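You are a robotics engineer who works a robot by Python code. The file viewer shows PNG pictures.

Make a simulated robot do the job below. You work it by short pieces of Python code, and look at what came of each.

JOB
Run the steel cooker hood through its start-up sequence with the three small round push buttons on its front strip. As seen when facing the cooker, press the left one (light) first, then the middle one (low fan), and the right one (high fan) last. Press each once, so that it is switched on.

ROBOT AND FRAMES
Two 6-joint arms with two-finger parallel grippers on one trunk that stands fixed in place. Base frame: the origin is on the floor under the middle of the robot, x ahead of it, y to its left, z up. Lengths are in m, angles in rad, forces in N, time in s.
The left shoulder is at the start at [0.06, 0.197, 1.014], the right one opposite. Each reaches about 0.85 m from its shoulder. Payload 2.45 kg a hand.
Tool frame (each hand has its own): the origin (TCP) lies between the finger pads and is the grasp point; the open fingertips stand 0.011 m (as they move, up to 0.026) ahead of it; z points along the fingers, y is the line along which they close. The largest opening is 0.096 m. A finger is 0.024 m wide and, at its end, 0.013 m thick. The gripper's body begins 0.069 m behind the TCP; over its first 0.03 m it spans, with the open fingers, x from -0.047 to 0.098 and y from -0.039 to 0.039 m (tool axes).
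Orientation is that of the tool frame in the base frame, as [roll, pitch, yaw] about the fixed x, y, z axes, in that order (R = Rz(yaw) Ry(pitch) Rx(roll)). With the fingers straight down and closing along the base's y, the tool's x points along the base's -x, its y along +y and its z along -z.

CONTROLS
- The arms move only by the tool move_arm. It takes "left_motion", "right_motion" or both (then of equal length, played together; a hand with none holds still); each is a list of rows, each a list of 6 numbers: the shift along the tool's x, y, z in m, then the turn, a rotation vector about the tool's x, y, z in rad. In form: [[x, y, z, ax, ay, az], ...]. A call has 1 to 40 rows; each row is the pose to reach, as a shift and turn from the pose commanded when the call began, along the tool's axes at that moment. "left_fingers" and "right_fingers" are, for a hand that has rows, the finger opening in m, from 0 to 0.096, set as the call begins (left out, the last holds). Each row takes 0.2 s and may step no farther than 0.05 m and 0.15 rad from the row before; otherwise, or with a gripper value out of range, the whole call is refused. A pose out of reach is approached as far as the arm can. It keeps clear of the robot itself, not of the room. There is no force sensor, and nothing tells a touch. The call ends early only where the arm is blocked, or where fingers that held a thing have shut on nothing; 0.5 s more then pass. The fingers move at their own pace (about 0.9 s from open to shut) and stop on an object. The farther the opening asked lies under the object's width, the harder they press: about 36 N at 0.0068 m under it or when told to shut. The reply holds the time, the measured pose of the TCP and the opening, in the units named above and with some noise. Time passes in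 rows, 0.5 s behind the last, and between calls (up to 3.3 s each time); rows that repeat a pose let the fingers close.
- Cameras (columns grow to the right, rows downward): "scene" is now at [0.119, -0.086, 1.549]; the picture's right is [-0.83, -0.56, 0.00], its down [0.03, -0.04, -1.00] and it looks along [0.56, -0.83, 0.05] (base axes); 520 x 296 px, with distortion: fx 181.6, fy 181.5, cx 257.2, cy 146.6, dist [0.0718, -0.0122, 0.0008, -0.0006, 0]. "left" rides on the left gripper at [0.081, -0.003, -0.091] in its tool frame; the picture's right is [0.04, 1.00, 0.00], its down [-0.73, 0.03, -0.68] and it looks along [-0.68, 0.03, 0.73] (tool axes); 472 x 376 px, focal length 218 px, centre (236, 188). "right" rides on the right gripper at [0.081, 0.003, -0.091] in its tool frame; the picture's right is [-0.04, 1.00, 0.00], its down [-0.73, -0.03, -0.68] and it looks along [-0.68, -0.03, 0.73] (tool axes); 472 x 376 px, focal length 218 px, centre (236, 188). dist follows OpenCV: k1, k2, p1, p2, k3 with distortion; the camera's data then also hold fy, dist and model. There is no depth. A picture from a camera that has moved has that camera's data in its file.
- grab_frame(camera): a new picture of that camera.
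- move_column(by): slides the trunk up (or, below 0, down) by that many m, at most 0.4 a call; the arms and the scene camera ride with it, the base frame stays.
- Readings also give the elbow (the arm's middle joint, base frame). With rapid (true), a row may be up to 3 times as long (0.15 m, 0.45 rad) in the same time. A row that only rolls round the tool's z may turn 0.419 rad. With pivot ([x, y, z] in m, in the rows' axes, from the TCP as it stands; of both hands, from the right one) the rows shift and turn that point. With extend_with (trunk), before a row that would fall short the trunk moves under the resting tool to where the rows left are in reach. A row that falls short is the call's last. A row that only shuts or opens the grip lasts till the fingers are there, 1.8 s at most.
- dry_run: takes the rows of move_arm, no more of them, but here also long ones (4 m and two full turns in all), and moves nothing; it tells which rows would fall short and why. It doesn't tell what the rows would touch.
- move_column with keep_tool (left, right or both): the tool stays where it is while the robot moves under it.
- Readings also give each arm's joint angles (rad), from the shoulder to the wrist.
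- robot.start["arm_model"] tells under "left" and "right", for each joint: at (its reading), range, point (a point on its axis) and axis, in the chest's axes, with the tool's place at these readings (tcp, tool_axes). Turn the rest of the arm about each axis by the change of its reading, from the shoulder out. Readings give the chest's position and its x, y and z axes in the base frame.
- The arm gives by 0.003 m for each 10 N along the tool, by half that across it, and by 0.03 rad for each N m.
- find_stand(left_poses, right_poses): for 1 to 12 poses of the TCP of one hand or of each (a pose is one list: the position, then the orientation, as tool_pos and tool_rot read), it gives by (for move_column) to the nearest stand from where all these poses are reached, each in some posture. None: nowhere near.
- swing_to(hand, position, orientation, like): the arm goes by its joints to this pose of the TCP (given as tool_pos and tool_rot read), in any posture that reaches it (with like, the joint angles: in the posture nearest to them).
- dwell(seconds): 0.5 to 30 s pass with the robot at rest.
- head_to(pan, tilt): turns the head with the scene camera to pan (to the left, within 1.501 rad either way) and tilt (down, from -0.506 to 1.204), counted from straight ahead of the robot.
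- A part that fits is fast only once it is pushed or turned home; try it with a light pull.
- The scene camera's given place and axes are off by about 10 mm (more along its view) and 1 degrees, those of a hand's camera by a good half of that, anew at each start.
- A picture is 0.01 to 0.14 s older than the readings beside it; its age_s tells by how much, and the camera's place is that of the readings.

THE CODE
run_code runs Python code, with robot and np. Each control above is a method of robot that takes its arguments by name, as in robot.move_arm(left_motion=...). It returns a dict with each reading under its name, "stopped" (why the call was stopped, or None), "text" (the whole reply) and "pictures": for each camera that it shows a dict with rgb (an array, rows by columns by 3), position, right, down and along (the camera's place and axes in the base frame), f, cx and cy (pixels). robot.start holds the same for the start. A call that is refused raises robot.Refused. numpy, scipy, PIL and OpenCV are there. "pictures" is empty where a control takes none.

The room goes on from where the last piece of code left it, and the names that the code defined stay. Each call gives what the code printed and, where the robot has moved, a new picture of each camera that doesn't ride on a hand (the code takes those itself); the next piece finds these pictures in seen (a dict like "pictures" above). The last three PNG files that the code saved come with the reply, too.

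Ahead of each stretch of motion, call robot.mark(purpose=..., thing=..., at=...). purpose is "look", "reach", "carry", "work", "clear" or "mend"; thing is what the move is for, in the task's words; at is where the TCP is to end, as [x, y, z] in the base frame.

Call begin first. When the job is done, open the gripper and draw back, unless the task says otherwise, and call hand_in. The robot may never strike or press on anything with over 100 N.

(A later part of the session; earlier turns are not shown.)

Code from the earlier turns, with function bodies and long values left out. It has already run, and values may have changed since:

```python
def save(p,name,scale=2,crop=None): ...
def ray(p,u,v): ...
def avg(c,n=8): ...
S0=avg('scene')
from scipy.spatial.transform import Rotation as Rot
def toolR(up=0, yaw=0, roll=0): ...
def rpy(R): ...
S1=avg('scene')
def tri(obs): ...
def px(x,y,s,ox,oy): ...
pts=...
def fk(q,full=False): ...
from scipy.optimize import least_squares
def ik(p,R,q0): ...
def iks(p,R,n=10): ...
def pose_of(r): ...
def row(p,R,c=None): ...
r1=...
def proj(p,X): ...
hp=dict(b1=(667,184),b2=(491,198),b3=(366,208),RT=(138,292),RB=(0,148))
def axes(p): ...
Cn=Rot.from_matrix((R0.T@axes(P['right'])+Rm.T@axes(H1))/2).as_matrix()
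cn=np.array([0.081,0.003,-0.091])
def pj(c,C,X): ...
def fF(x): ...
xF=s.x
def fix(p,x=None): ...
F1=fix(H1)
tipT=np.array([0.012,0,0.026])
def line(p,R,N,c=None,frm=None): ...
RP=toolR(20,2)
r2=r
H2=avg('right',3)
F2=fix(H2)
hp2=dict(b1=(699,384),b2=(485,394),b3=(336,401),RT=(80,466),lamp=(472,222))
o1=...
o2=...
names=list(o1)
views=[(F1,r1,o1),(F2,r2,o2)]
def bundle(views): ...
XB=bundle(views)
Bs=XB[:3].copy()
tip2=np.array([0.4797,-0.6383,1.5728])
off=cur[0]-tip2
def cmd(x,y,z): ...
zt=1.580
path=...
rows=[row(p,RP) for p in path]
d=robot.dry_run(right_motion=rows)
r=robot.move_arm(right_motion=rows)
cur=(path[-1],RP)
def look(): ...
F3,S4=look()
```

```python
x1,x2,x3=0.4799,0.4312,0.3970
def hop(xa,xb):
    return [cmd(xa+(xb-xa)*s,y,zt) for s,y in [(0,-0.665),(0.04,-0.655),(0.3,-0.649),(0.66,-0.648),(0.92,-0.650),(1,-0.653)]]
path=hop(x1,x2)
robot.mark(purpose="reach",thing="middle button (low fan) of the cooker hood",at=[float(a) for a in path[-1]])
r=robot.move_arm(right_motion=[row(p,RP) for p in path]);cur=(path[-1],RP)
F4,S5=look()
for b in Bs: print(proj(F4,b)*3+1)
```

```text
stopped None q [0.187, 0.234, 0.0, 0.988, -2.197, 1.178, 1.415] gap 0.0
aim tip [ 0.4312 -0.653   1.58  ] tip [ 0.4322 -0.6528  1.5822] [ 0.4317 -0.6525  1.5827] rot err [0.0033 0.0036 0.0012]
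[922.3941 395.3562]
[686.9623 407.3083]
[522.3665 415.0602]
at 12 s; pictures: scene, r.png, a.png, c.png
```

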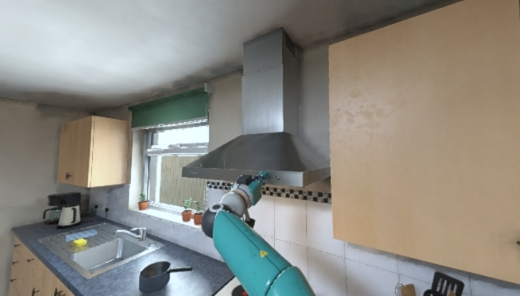

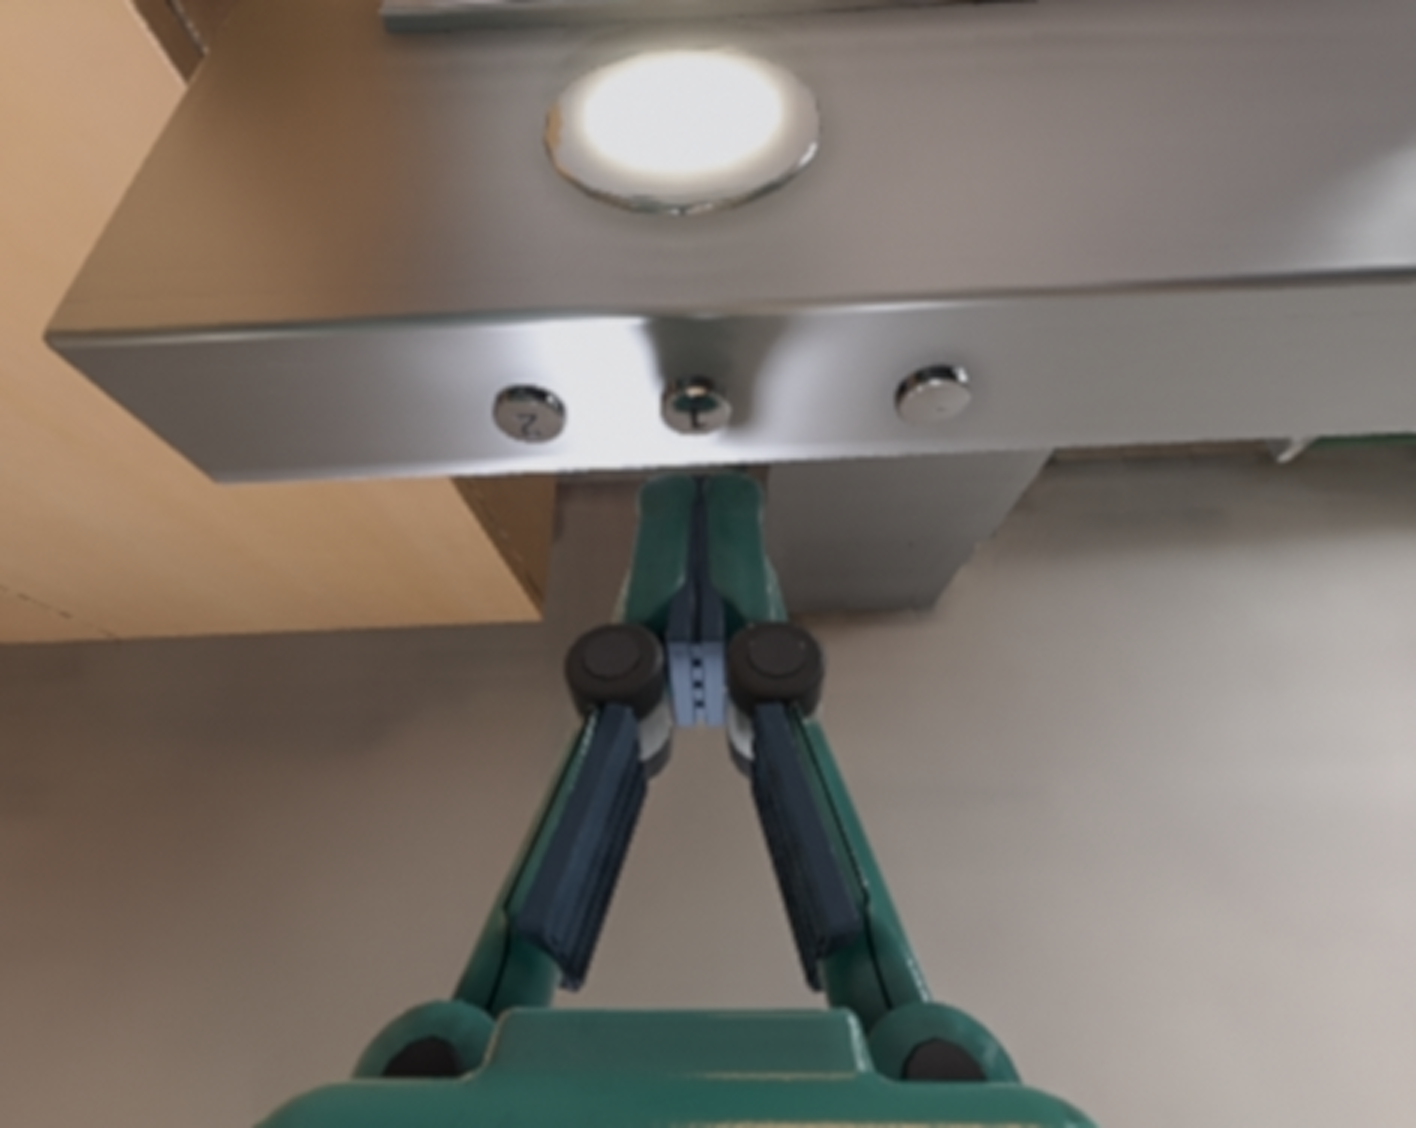

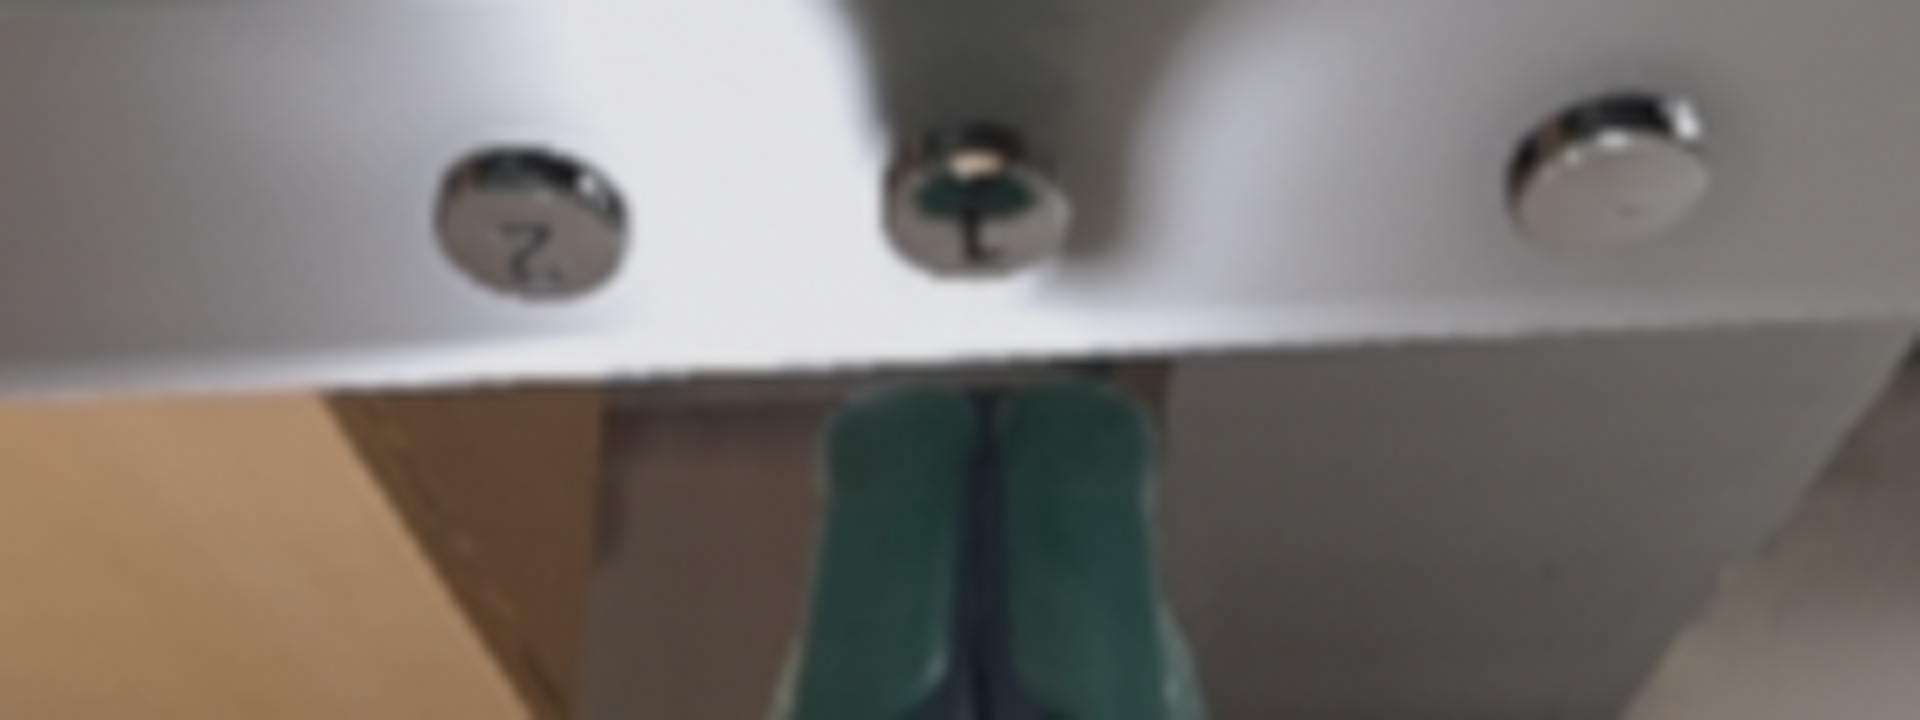

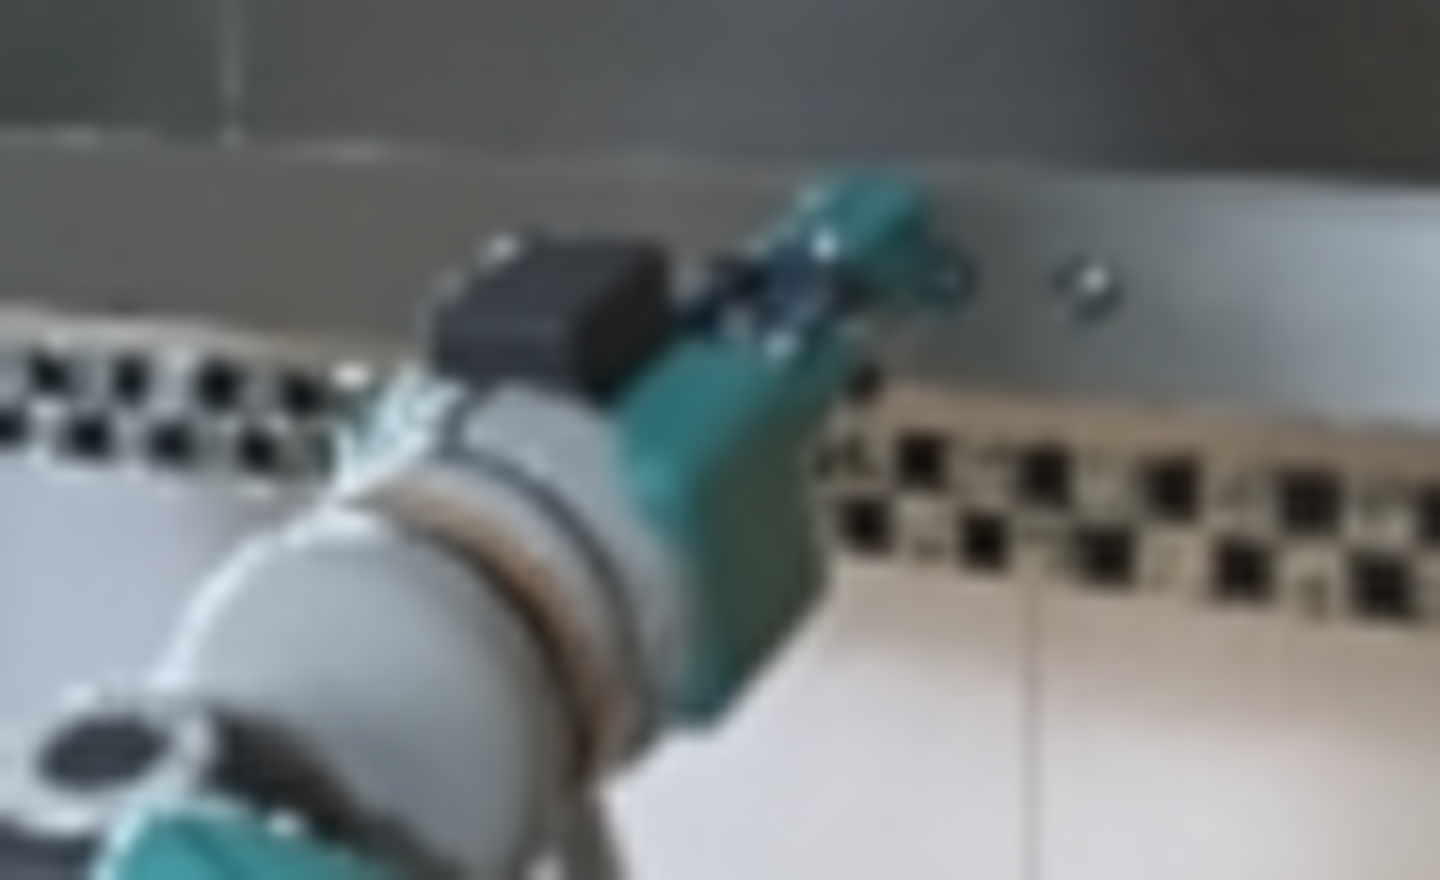

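```python
zt=1.5795
path=[cmd(x2+0.0003,y,zt) for y in (-0.659,-0.665,-0.6705,-0.674)]
robot.mark(purpose="work",thing="middle button (low fan) of the cooker hood",at=[float(a) for a in path[-1]])
r=robot.move_arm(right_motion=[row(p,RP) for p in path]);cur=(path[-1],RP)
F5,S6=look()
```

```text
stopped None q [0.232, 0.26, 0.0, 0.929, -2.176, 1.124, 1.41] gap 0.0
aim tip [ 0.4315 -0.674   1.5795] tip [ 0.43   -0.6702  1.5803] [ 0.4295 -0.6693  1.5801] rot err [ 0.0055  0.003  -0.0037]
at 13 s; pictures: scene, r.png, a.png, c.png
```

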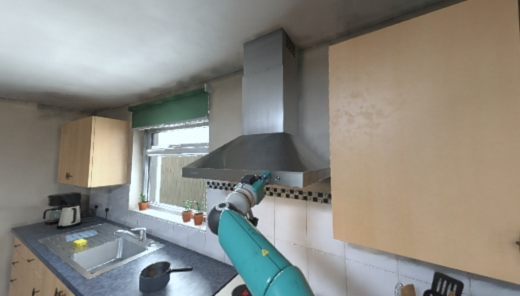

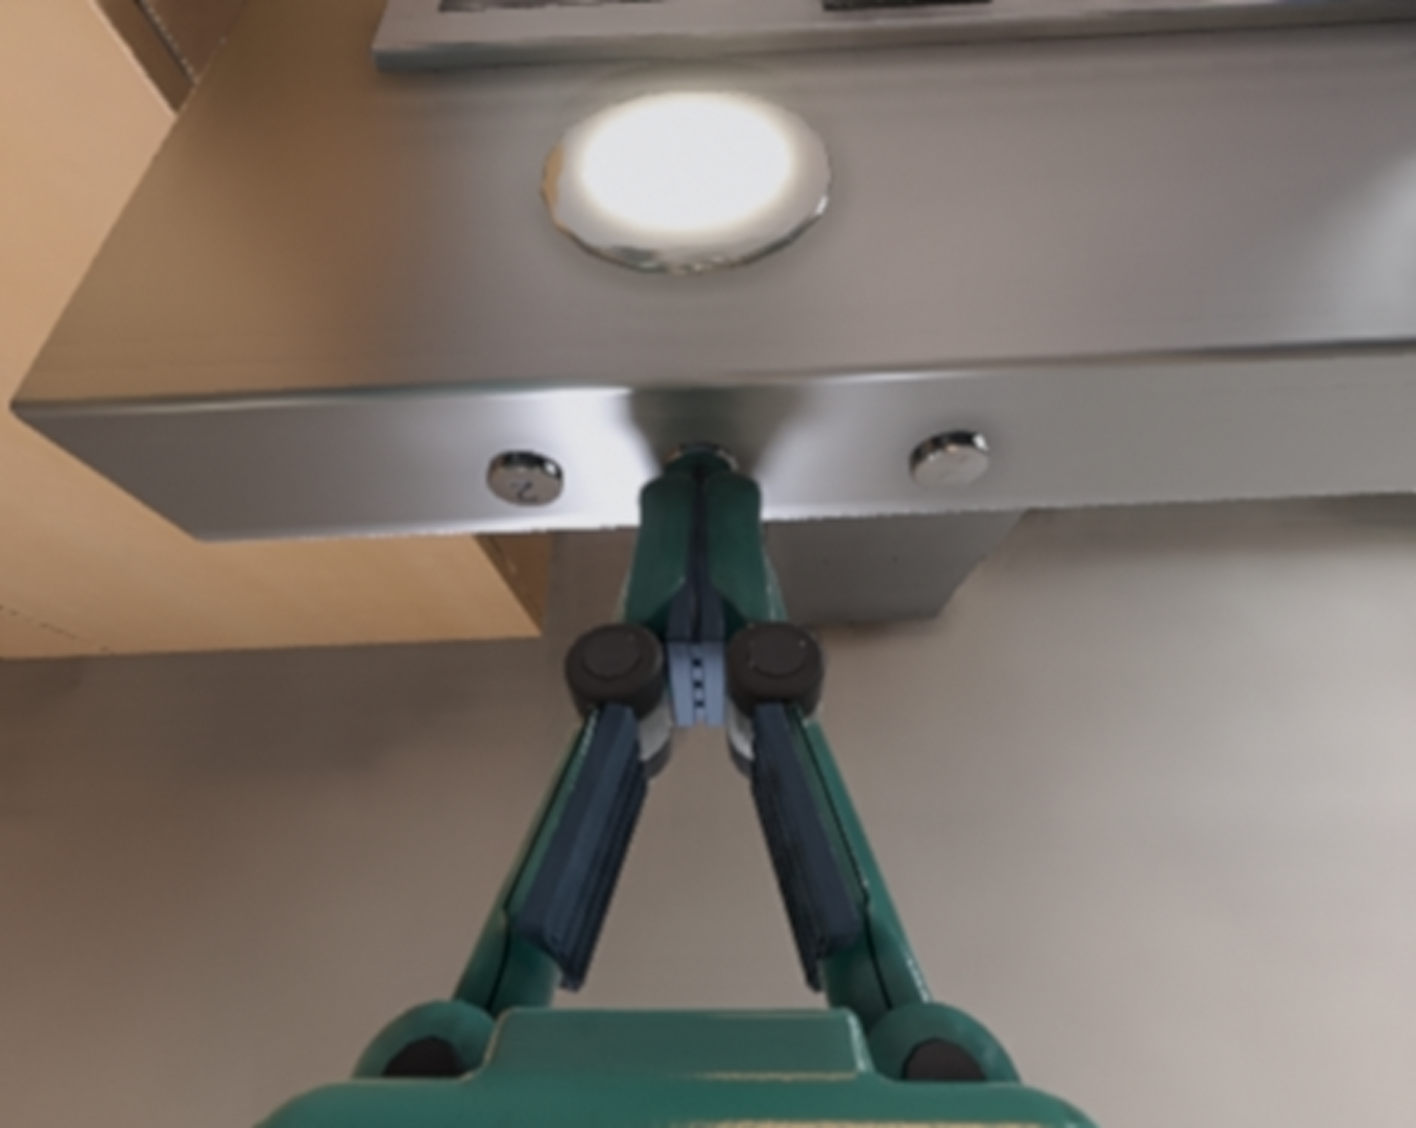

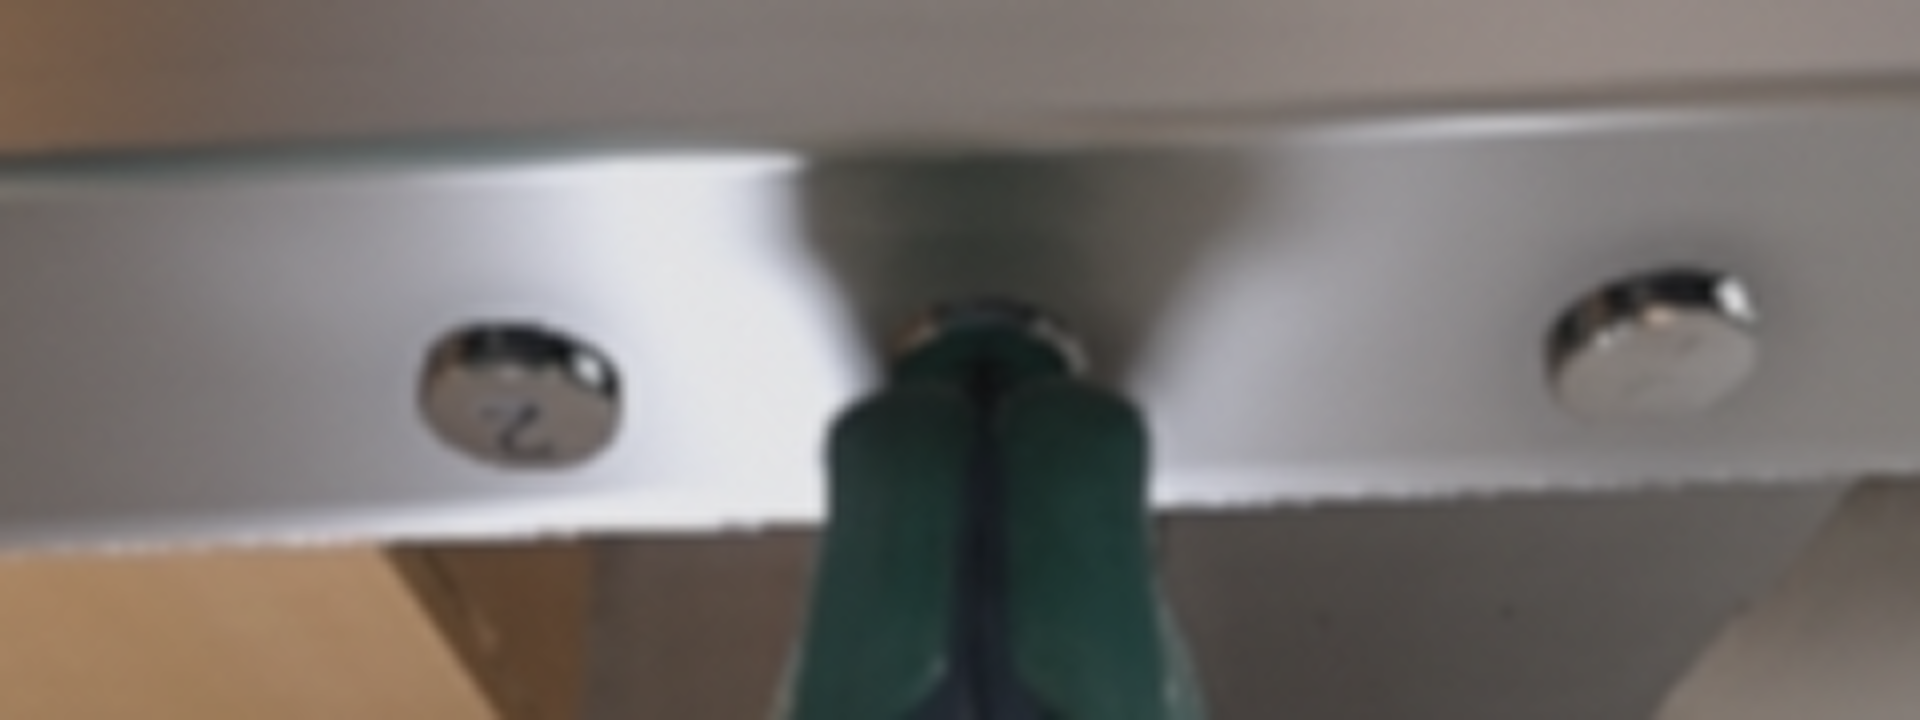

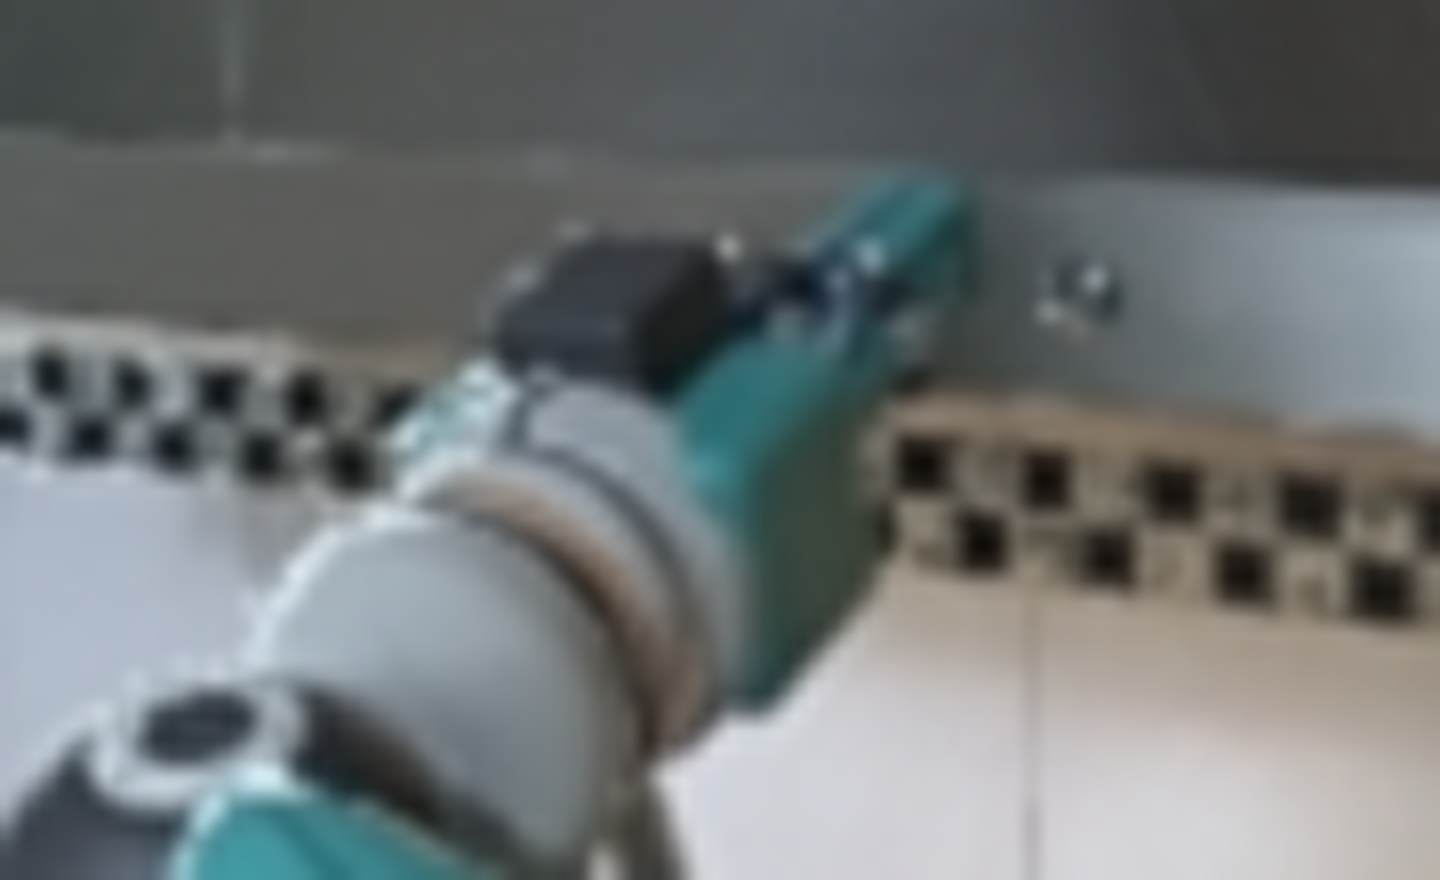

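```python
def zoom(Fs,name):
    ims=[255*(F['rgb'][138:170,212:256]/255.)**0.5 for F in Fs]
    save(np.hstack(ims),name,14)
zoom([F3,F5],'z.png')
```

```text
at 13 s; pictures: z.png
```

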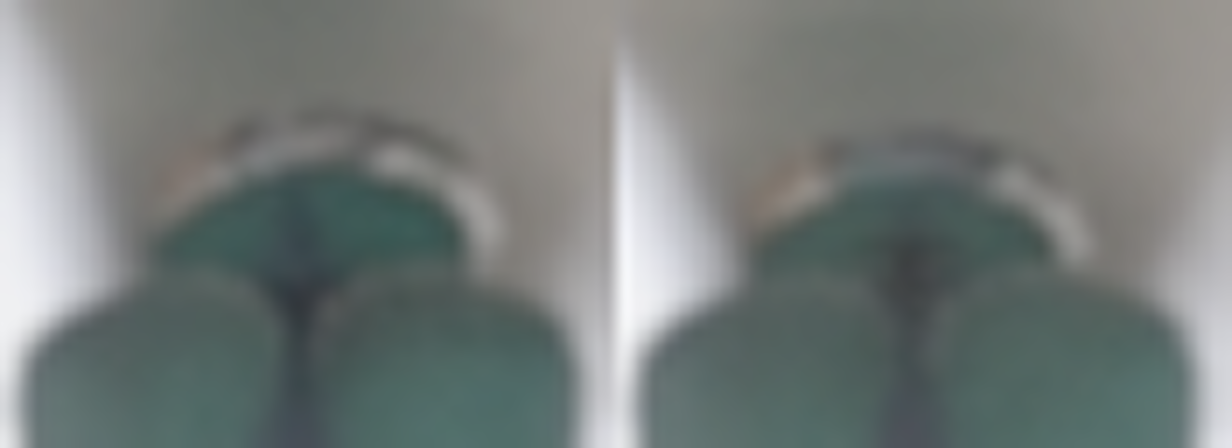

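```python
path=hop(x2+0.0003,x3)
robot.mark(purpose="reach",thing="right button (high fan) of the cooker hood",at=[float(a) for a in path[-1]])
r=robot.move_arm(right_motion=[row(p,RP) for p in path]);cur=(path[-1],RP)
F6,S7=look()
t=F6['pt']+F6['Rt']@tipT
assert r['stopped'] is None and abs(t[0]-x3)<0.003 and abs(t[2]-1.581)<0.003
path=[cmd(x3,y,zt) for y in (-0.659,-0.665,-0.6705,-0.6742)]
robot.mark(purpose="work",thing="right button (high fan) of the cooker hood",at=[float(a) for a in path[-1]])
r=robot.move_arm(right_motion=[row(p,RP) for p in path]);cur=(path[-1],RP)
F7,S8=look()
zoom([F3,F5,F7],'c.png')
```

```text
stopped None q [0.208, 0.112, 0.0, 1.154, -2.21, 1.187, 1.466] gap 0.0
aim tip [ 0.397  -0.653   1.5795] tip [ 0.3955 -0.6533  1.5813] [ 0.3964 -0.6521  1.5819] rot err [ 0.0042  0.0048 -0.0005]
stopped None q [0.257, 0.138, 0.0, 1.096, -2.192, 1.133, 1.468] gap 0.0
aim tip [ 0.397  -0.6742  1.5795] tip [ 0.3954 -0.669   1.5815] [ 0.3974 -0.6678  1.5825] rot err [ 0.0045  0.0047 -0.0026]
at 15 s; pictures: scene, r.png, a.png, c.png
```

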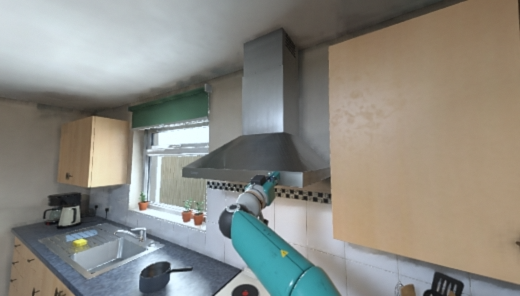

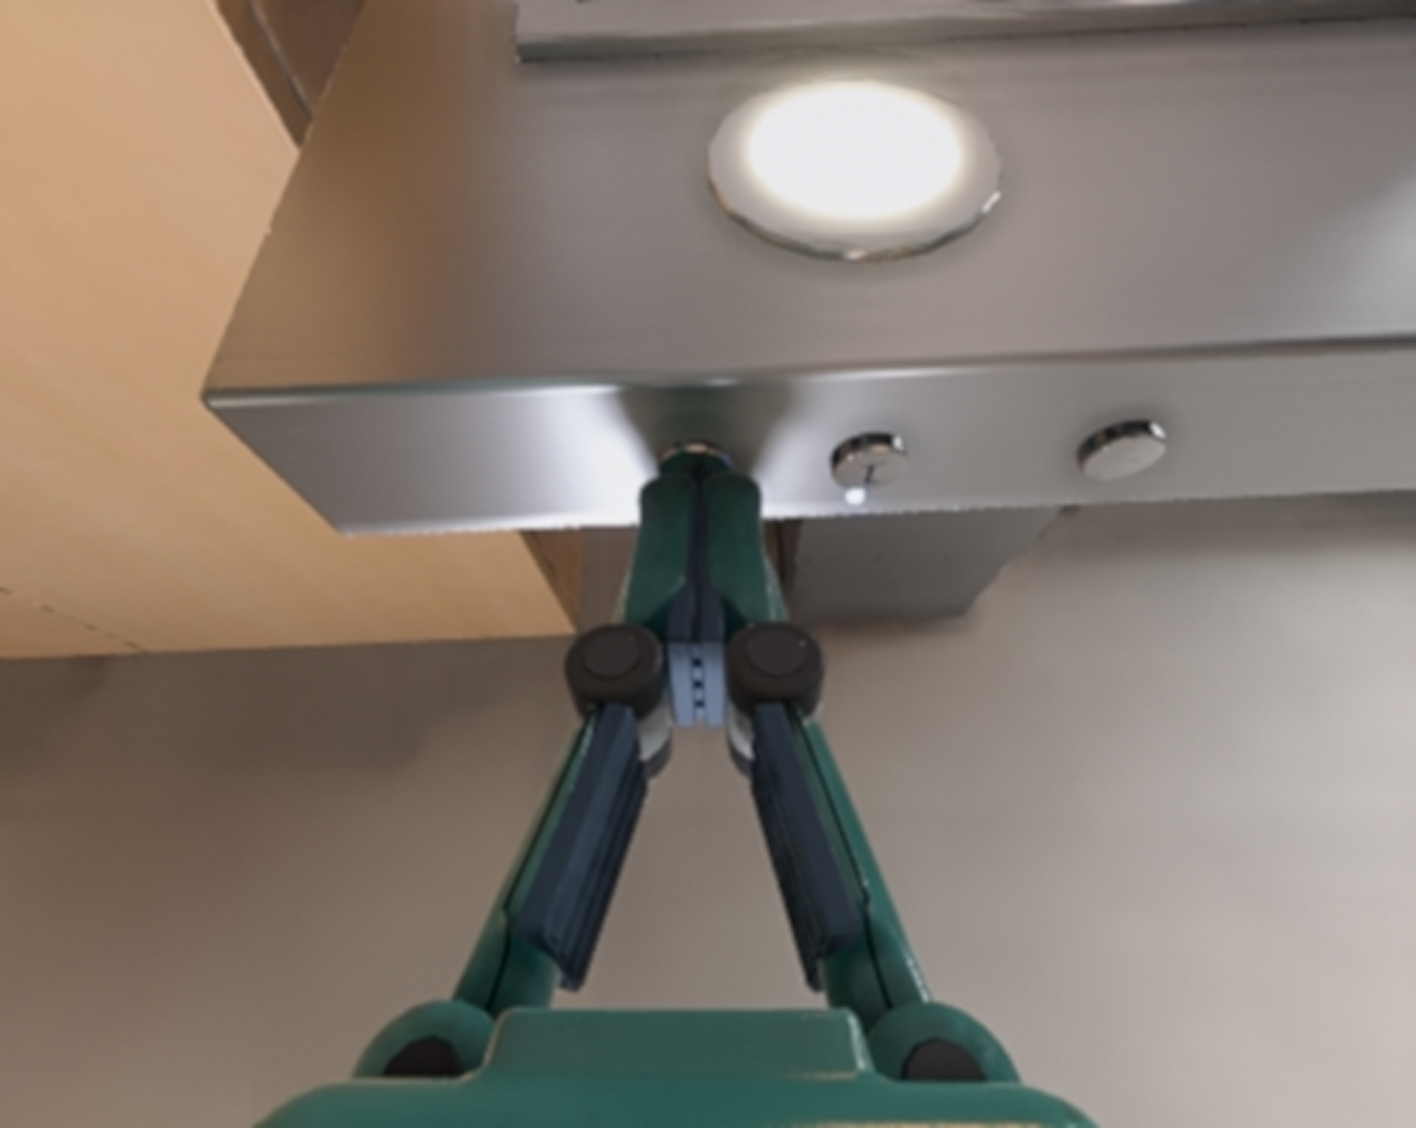

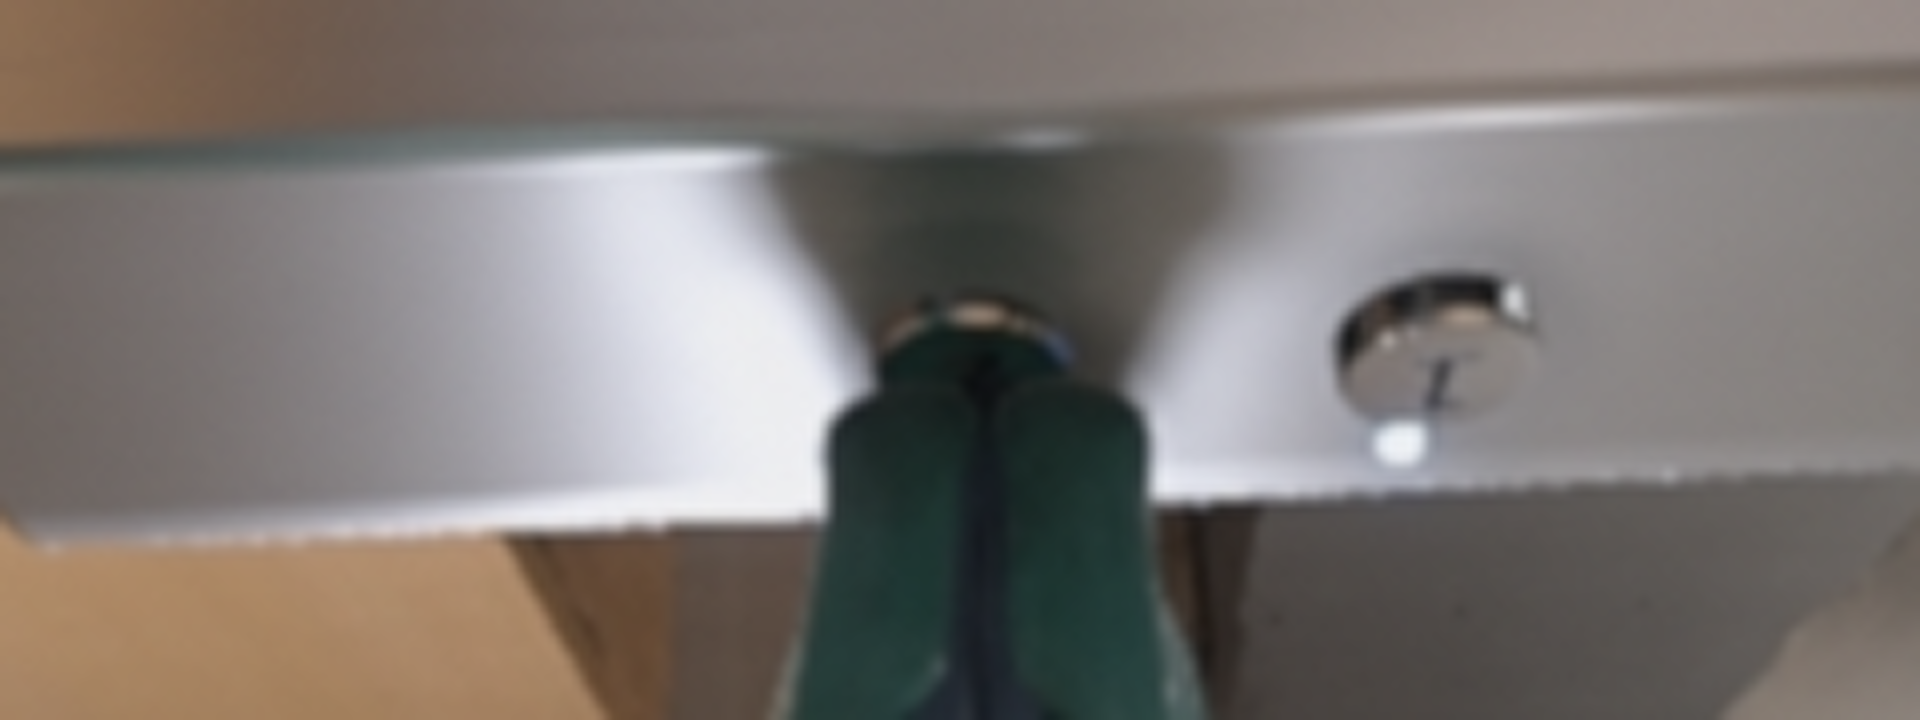

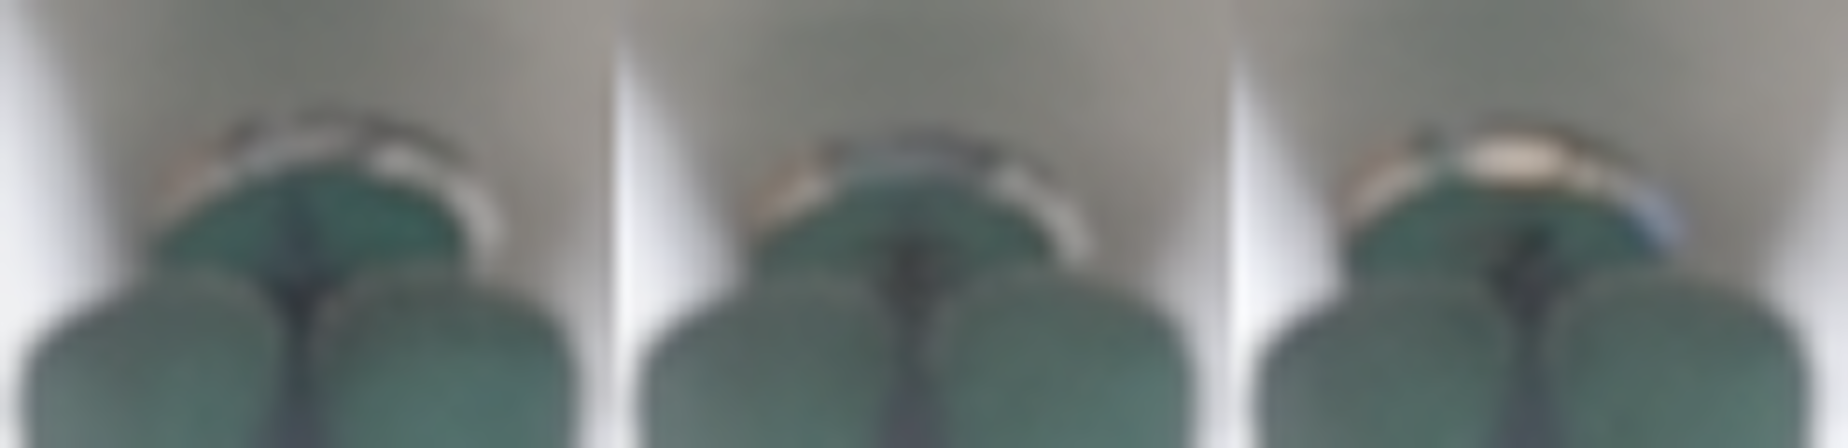

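```python
pa=cmd(x3,-0.640,zt);pb=cmd(x3,-0.545,zt-0.035)
robot.mark(purpose="clear",thing="right button (high fan) of the cooker hood",at=[float(a) for a in pb])
r=robot.move_arm(right_motion=line(pa,RP,3));cur=(pa,RP)
F8,S9=look()
rows=line(pb,RP,5);d=robot.dry_run(right_motion=rows);print(d['text'])
save(F8,'a.png',8,(160,90,400,170))
```

```text
stopped None q [0.171, 0.099, 0.0, 1.183, -2.217, 1.225, 1.459] gap 0.0
aim tip [ 0.397  -0.64    1.5795] tip [ 0.3966 -0.6417  1.5813] [ 0.3974 -0.6394  1.5829] rot err [0.0065 0.0036 0.0001]
every row is in reach
at 16 s; pictures: scene, r.png, c.png, a.png
```

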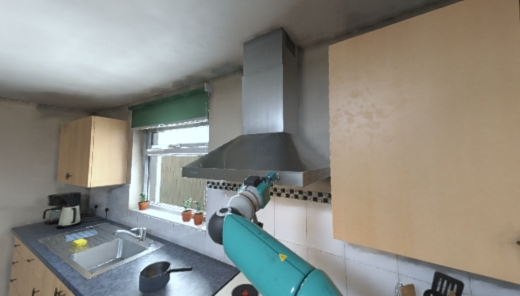

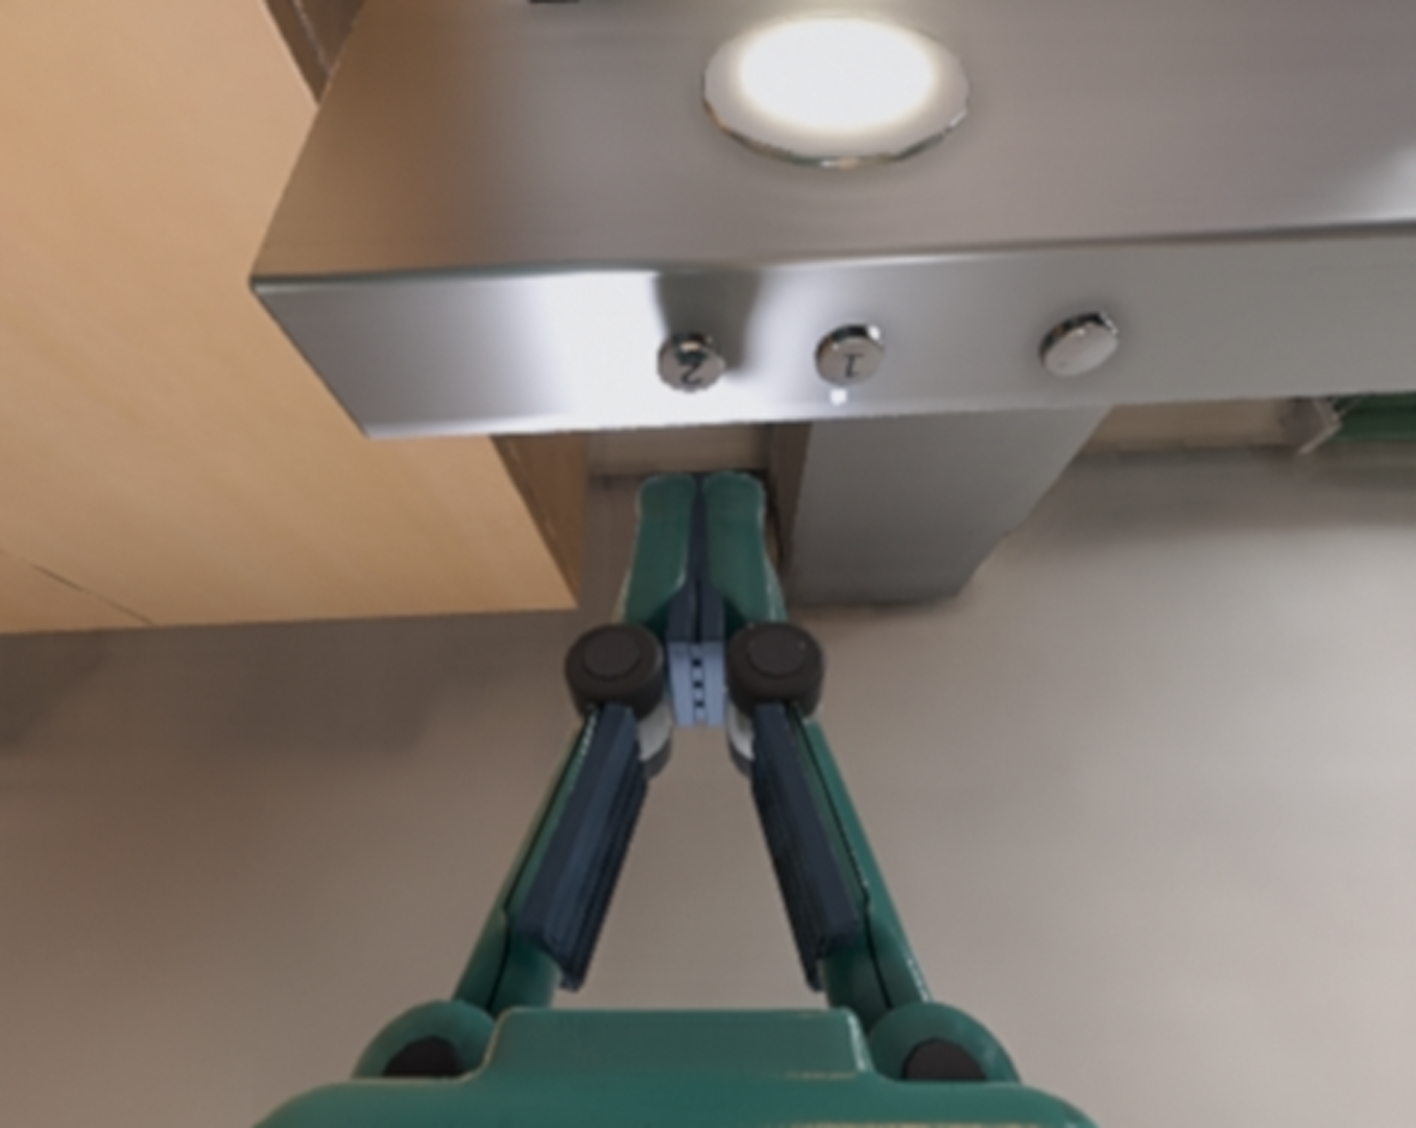

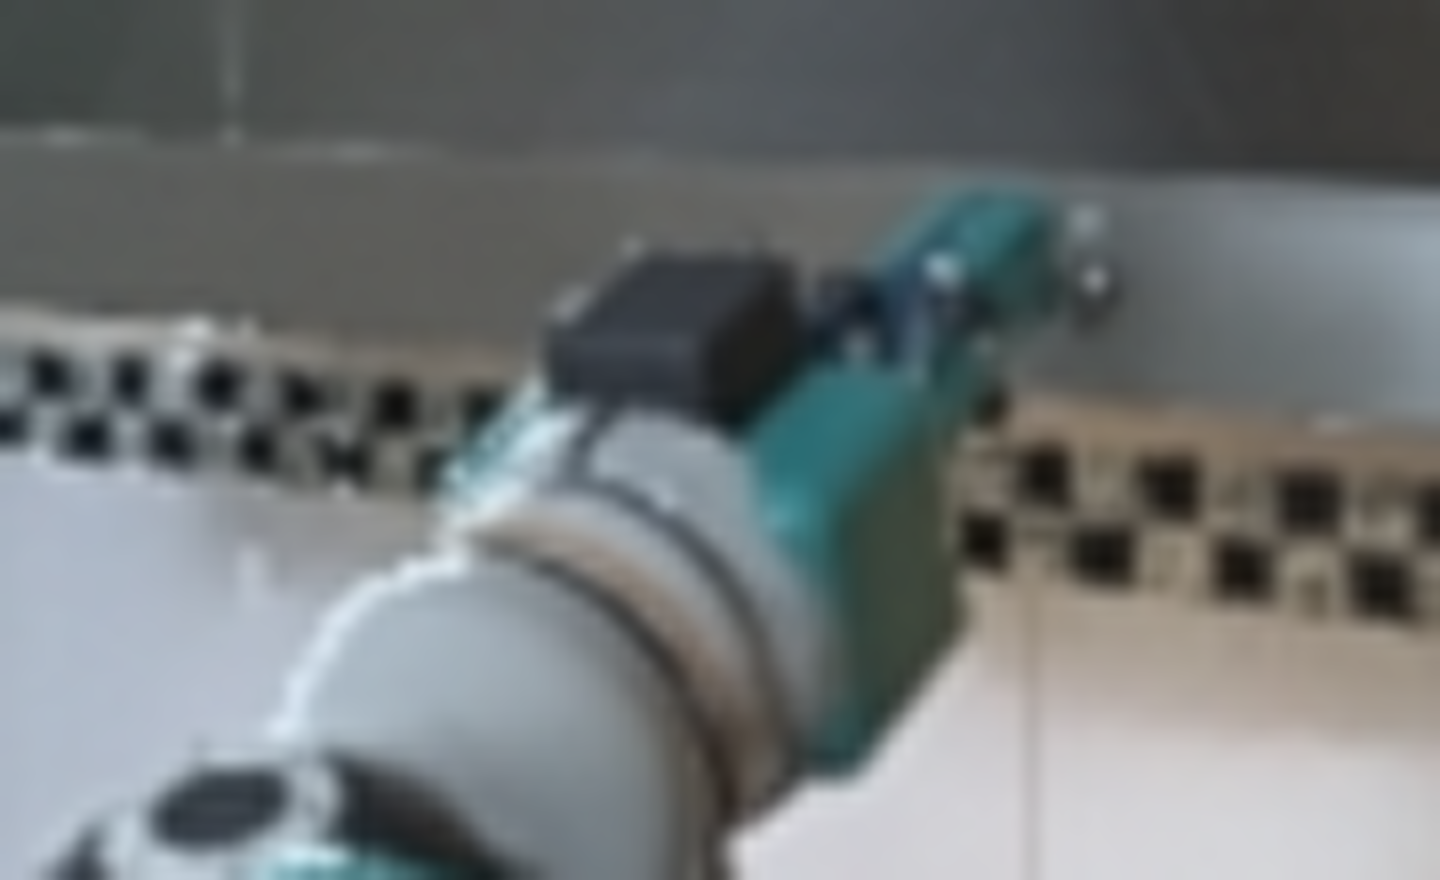

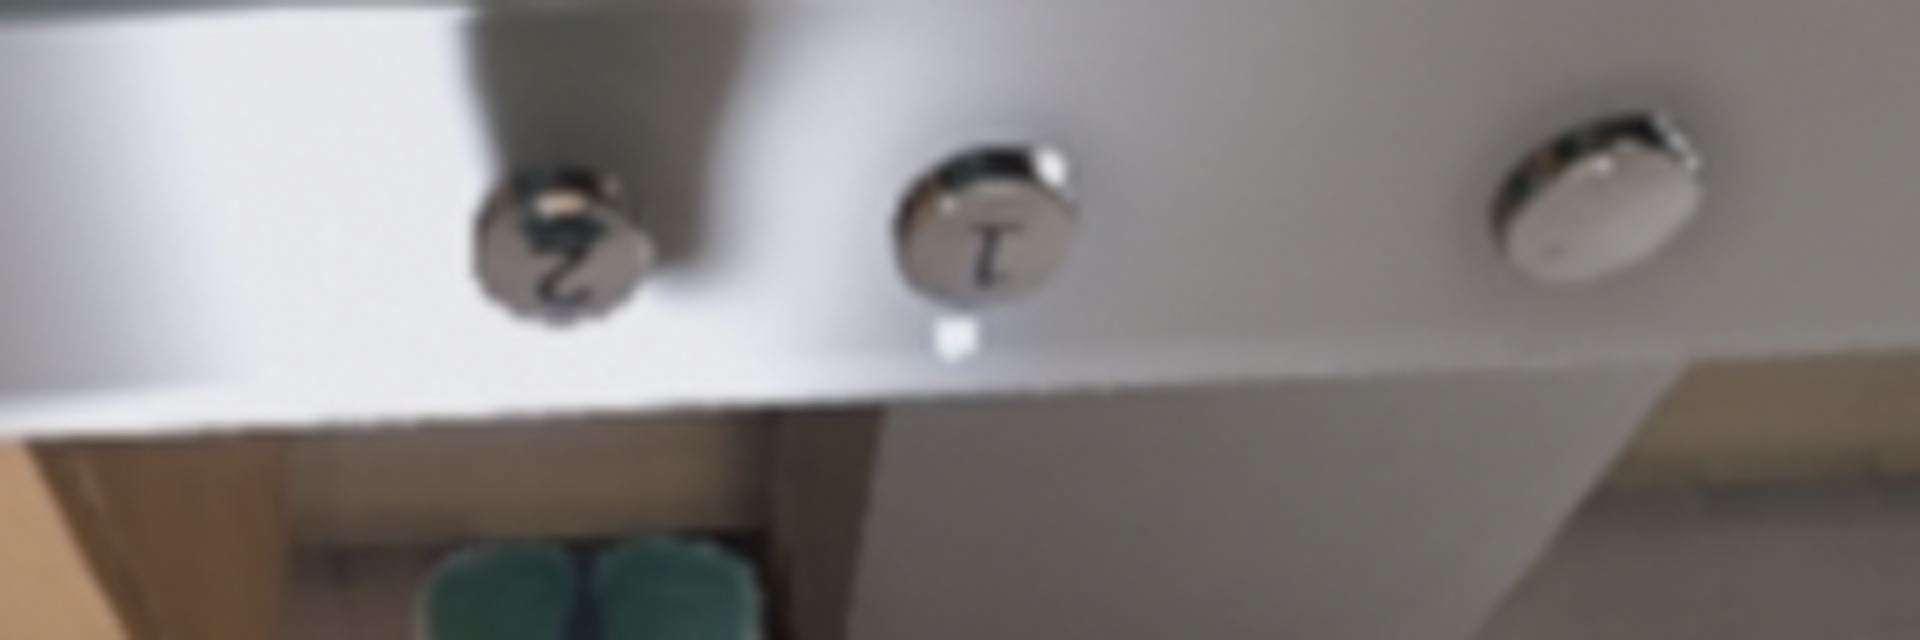

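```python
pb=cmd(x3+0.06,-0.535,zt-0.04)
rows=line(pb,RP,6);d=robot.dry_run(right_motion=rows);print(d['text'])
assert 'every row' in d['text']
robot.mark(purpose="clear",thing="cooker hood",at=[float(a) for a in pb])
r=robot.move_arm(right_motion=rows,right_fingers=0.096);cur=(pb,RP)
F9,S10=look()
save(F9,'r.png',3)
save(np.vstack([S1['rgb'][165:190,245:305],S10['rgb'][165:190,245:305]]),'c.png',20)
save(S10,'s.png',3)
```

```text
every row is in reach
stopped None q [-0.075, 0.216, 0.0, 1.3, -2.267, 1.564, 1.487] gap 0.0957
aim tip [ 0.457  -0.535   1.5395] tip [ 0.4572 -0.5335  1.5417] [ 0.4564 -0.5336  1.5432] rot err [ 0.002   0.004  -0.0052]
at 18 s; pictures: scene, r.png, c.png, s.png
```

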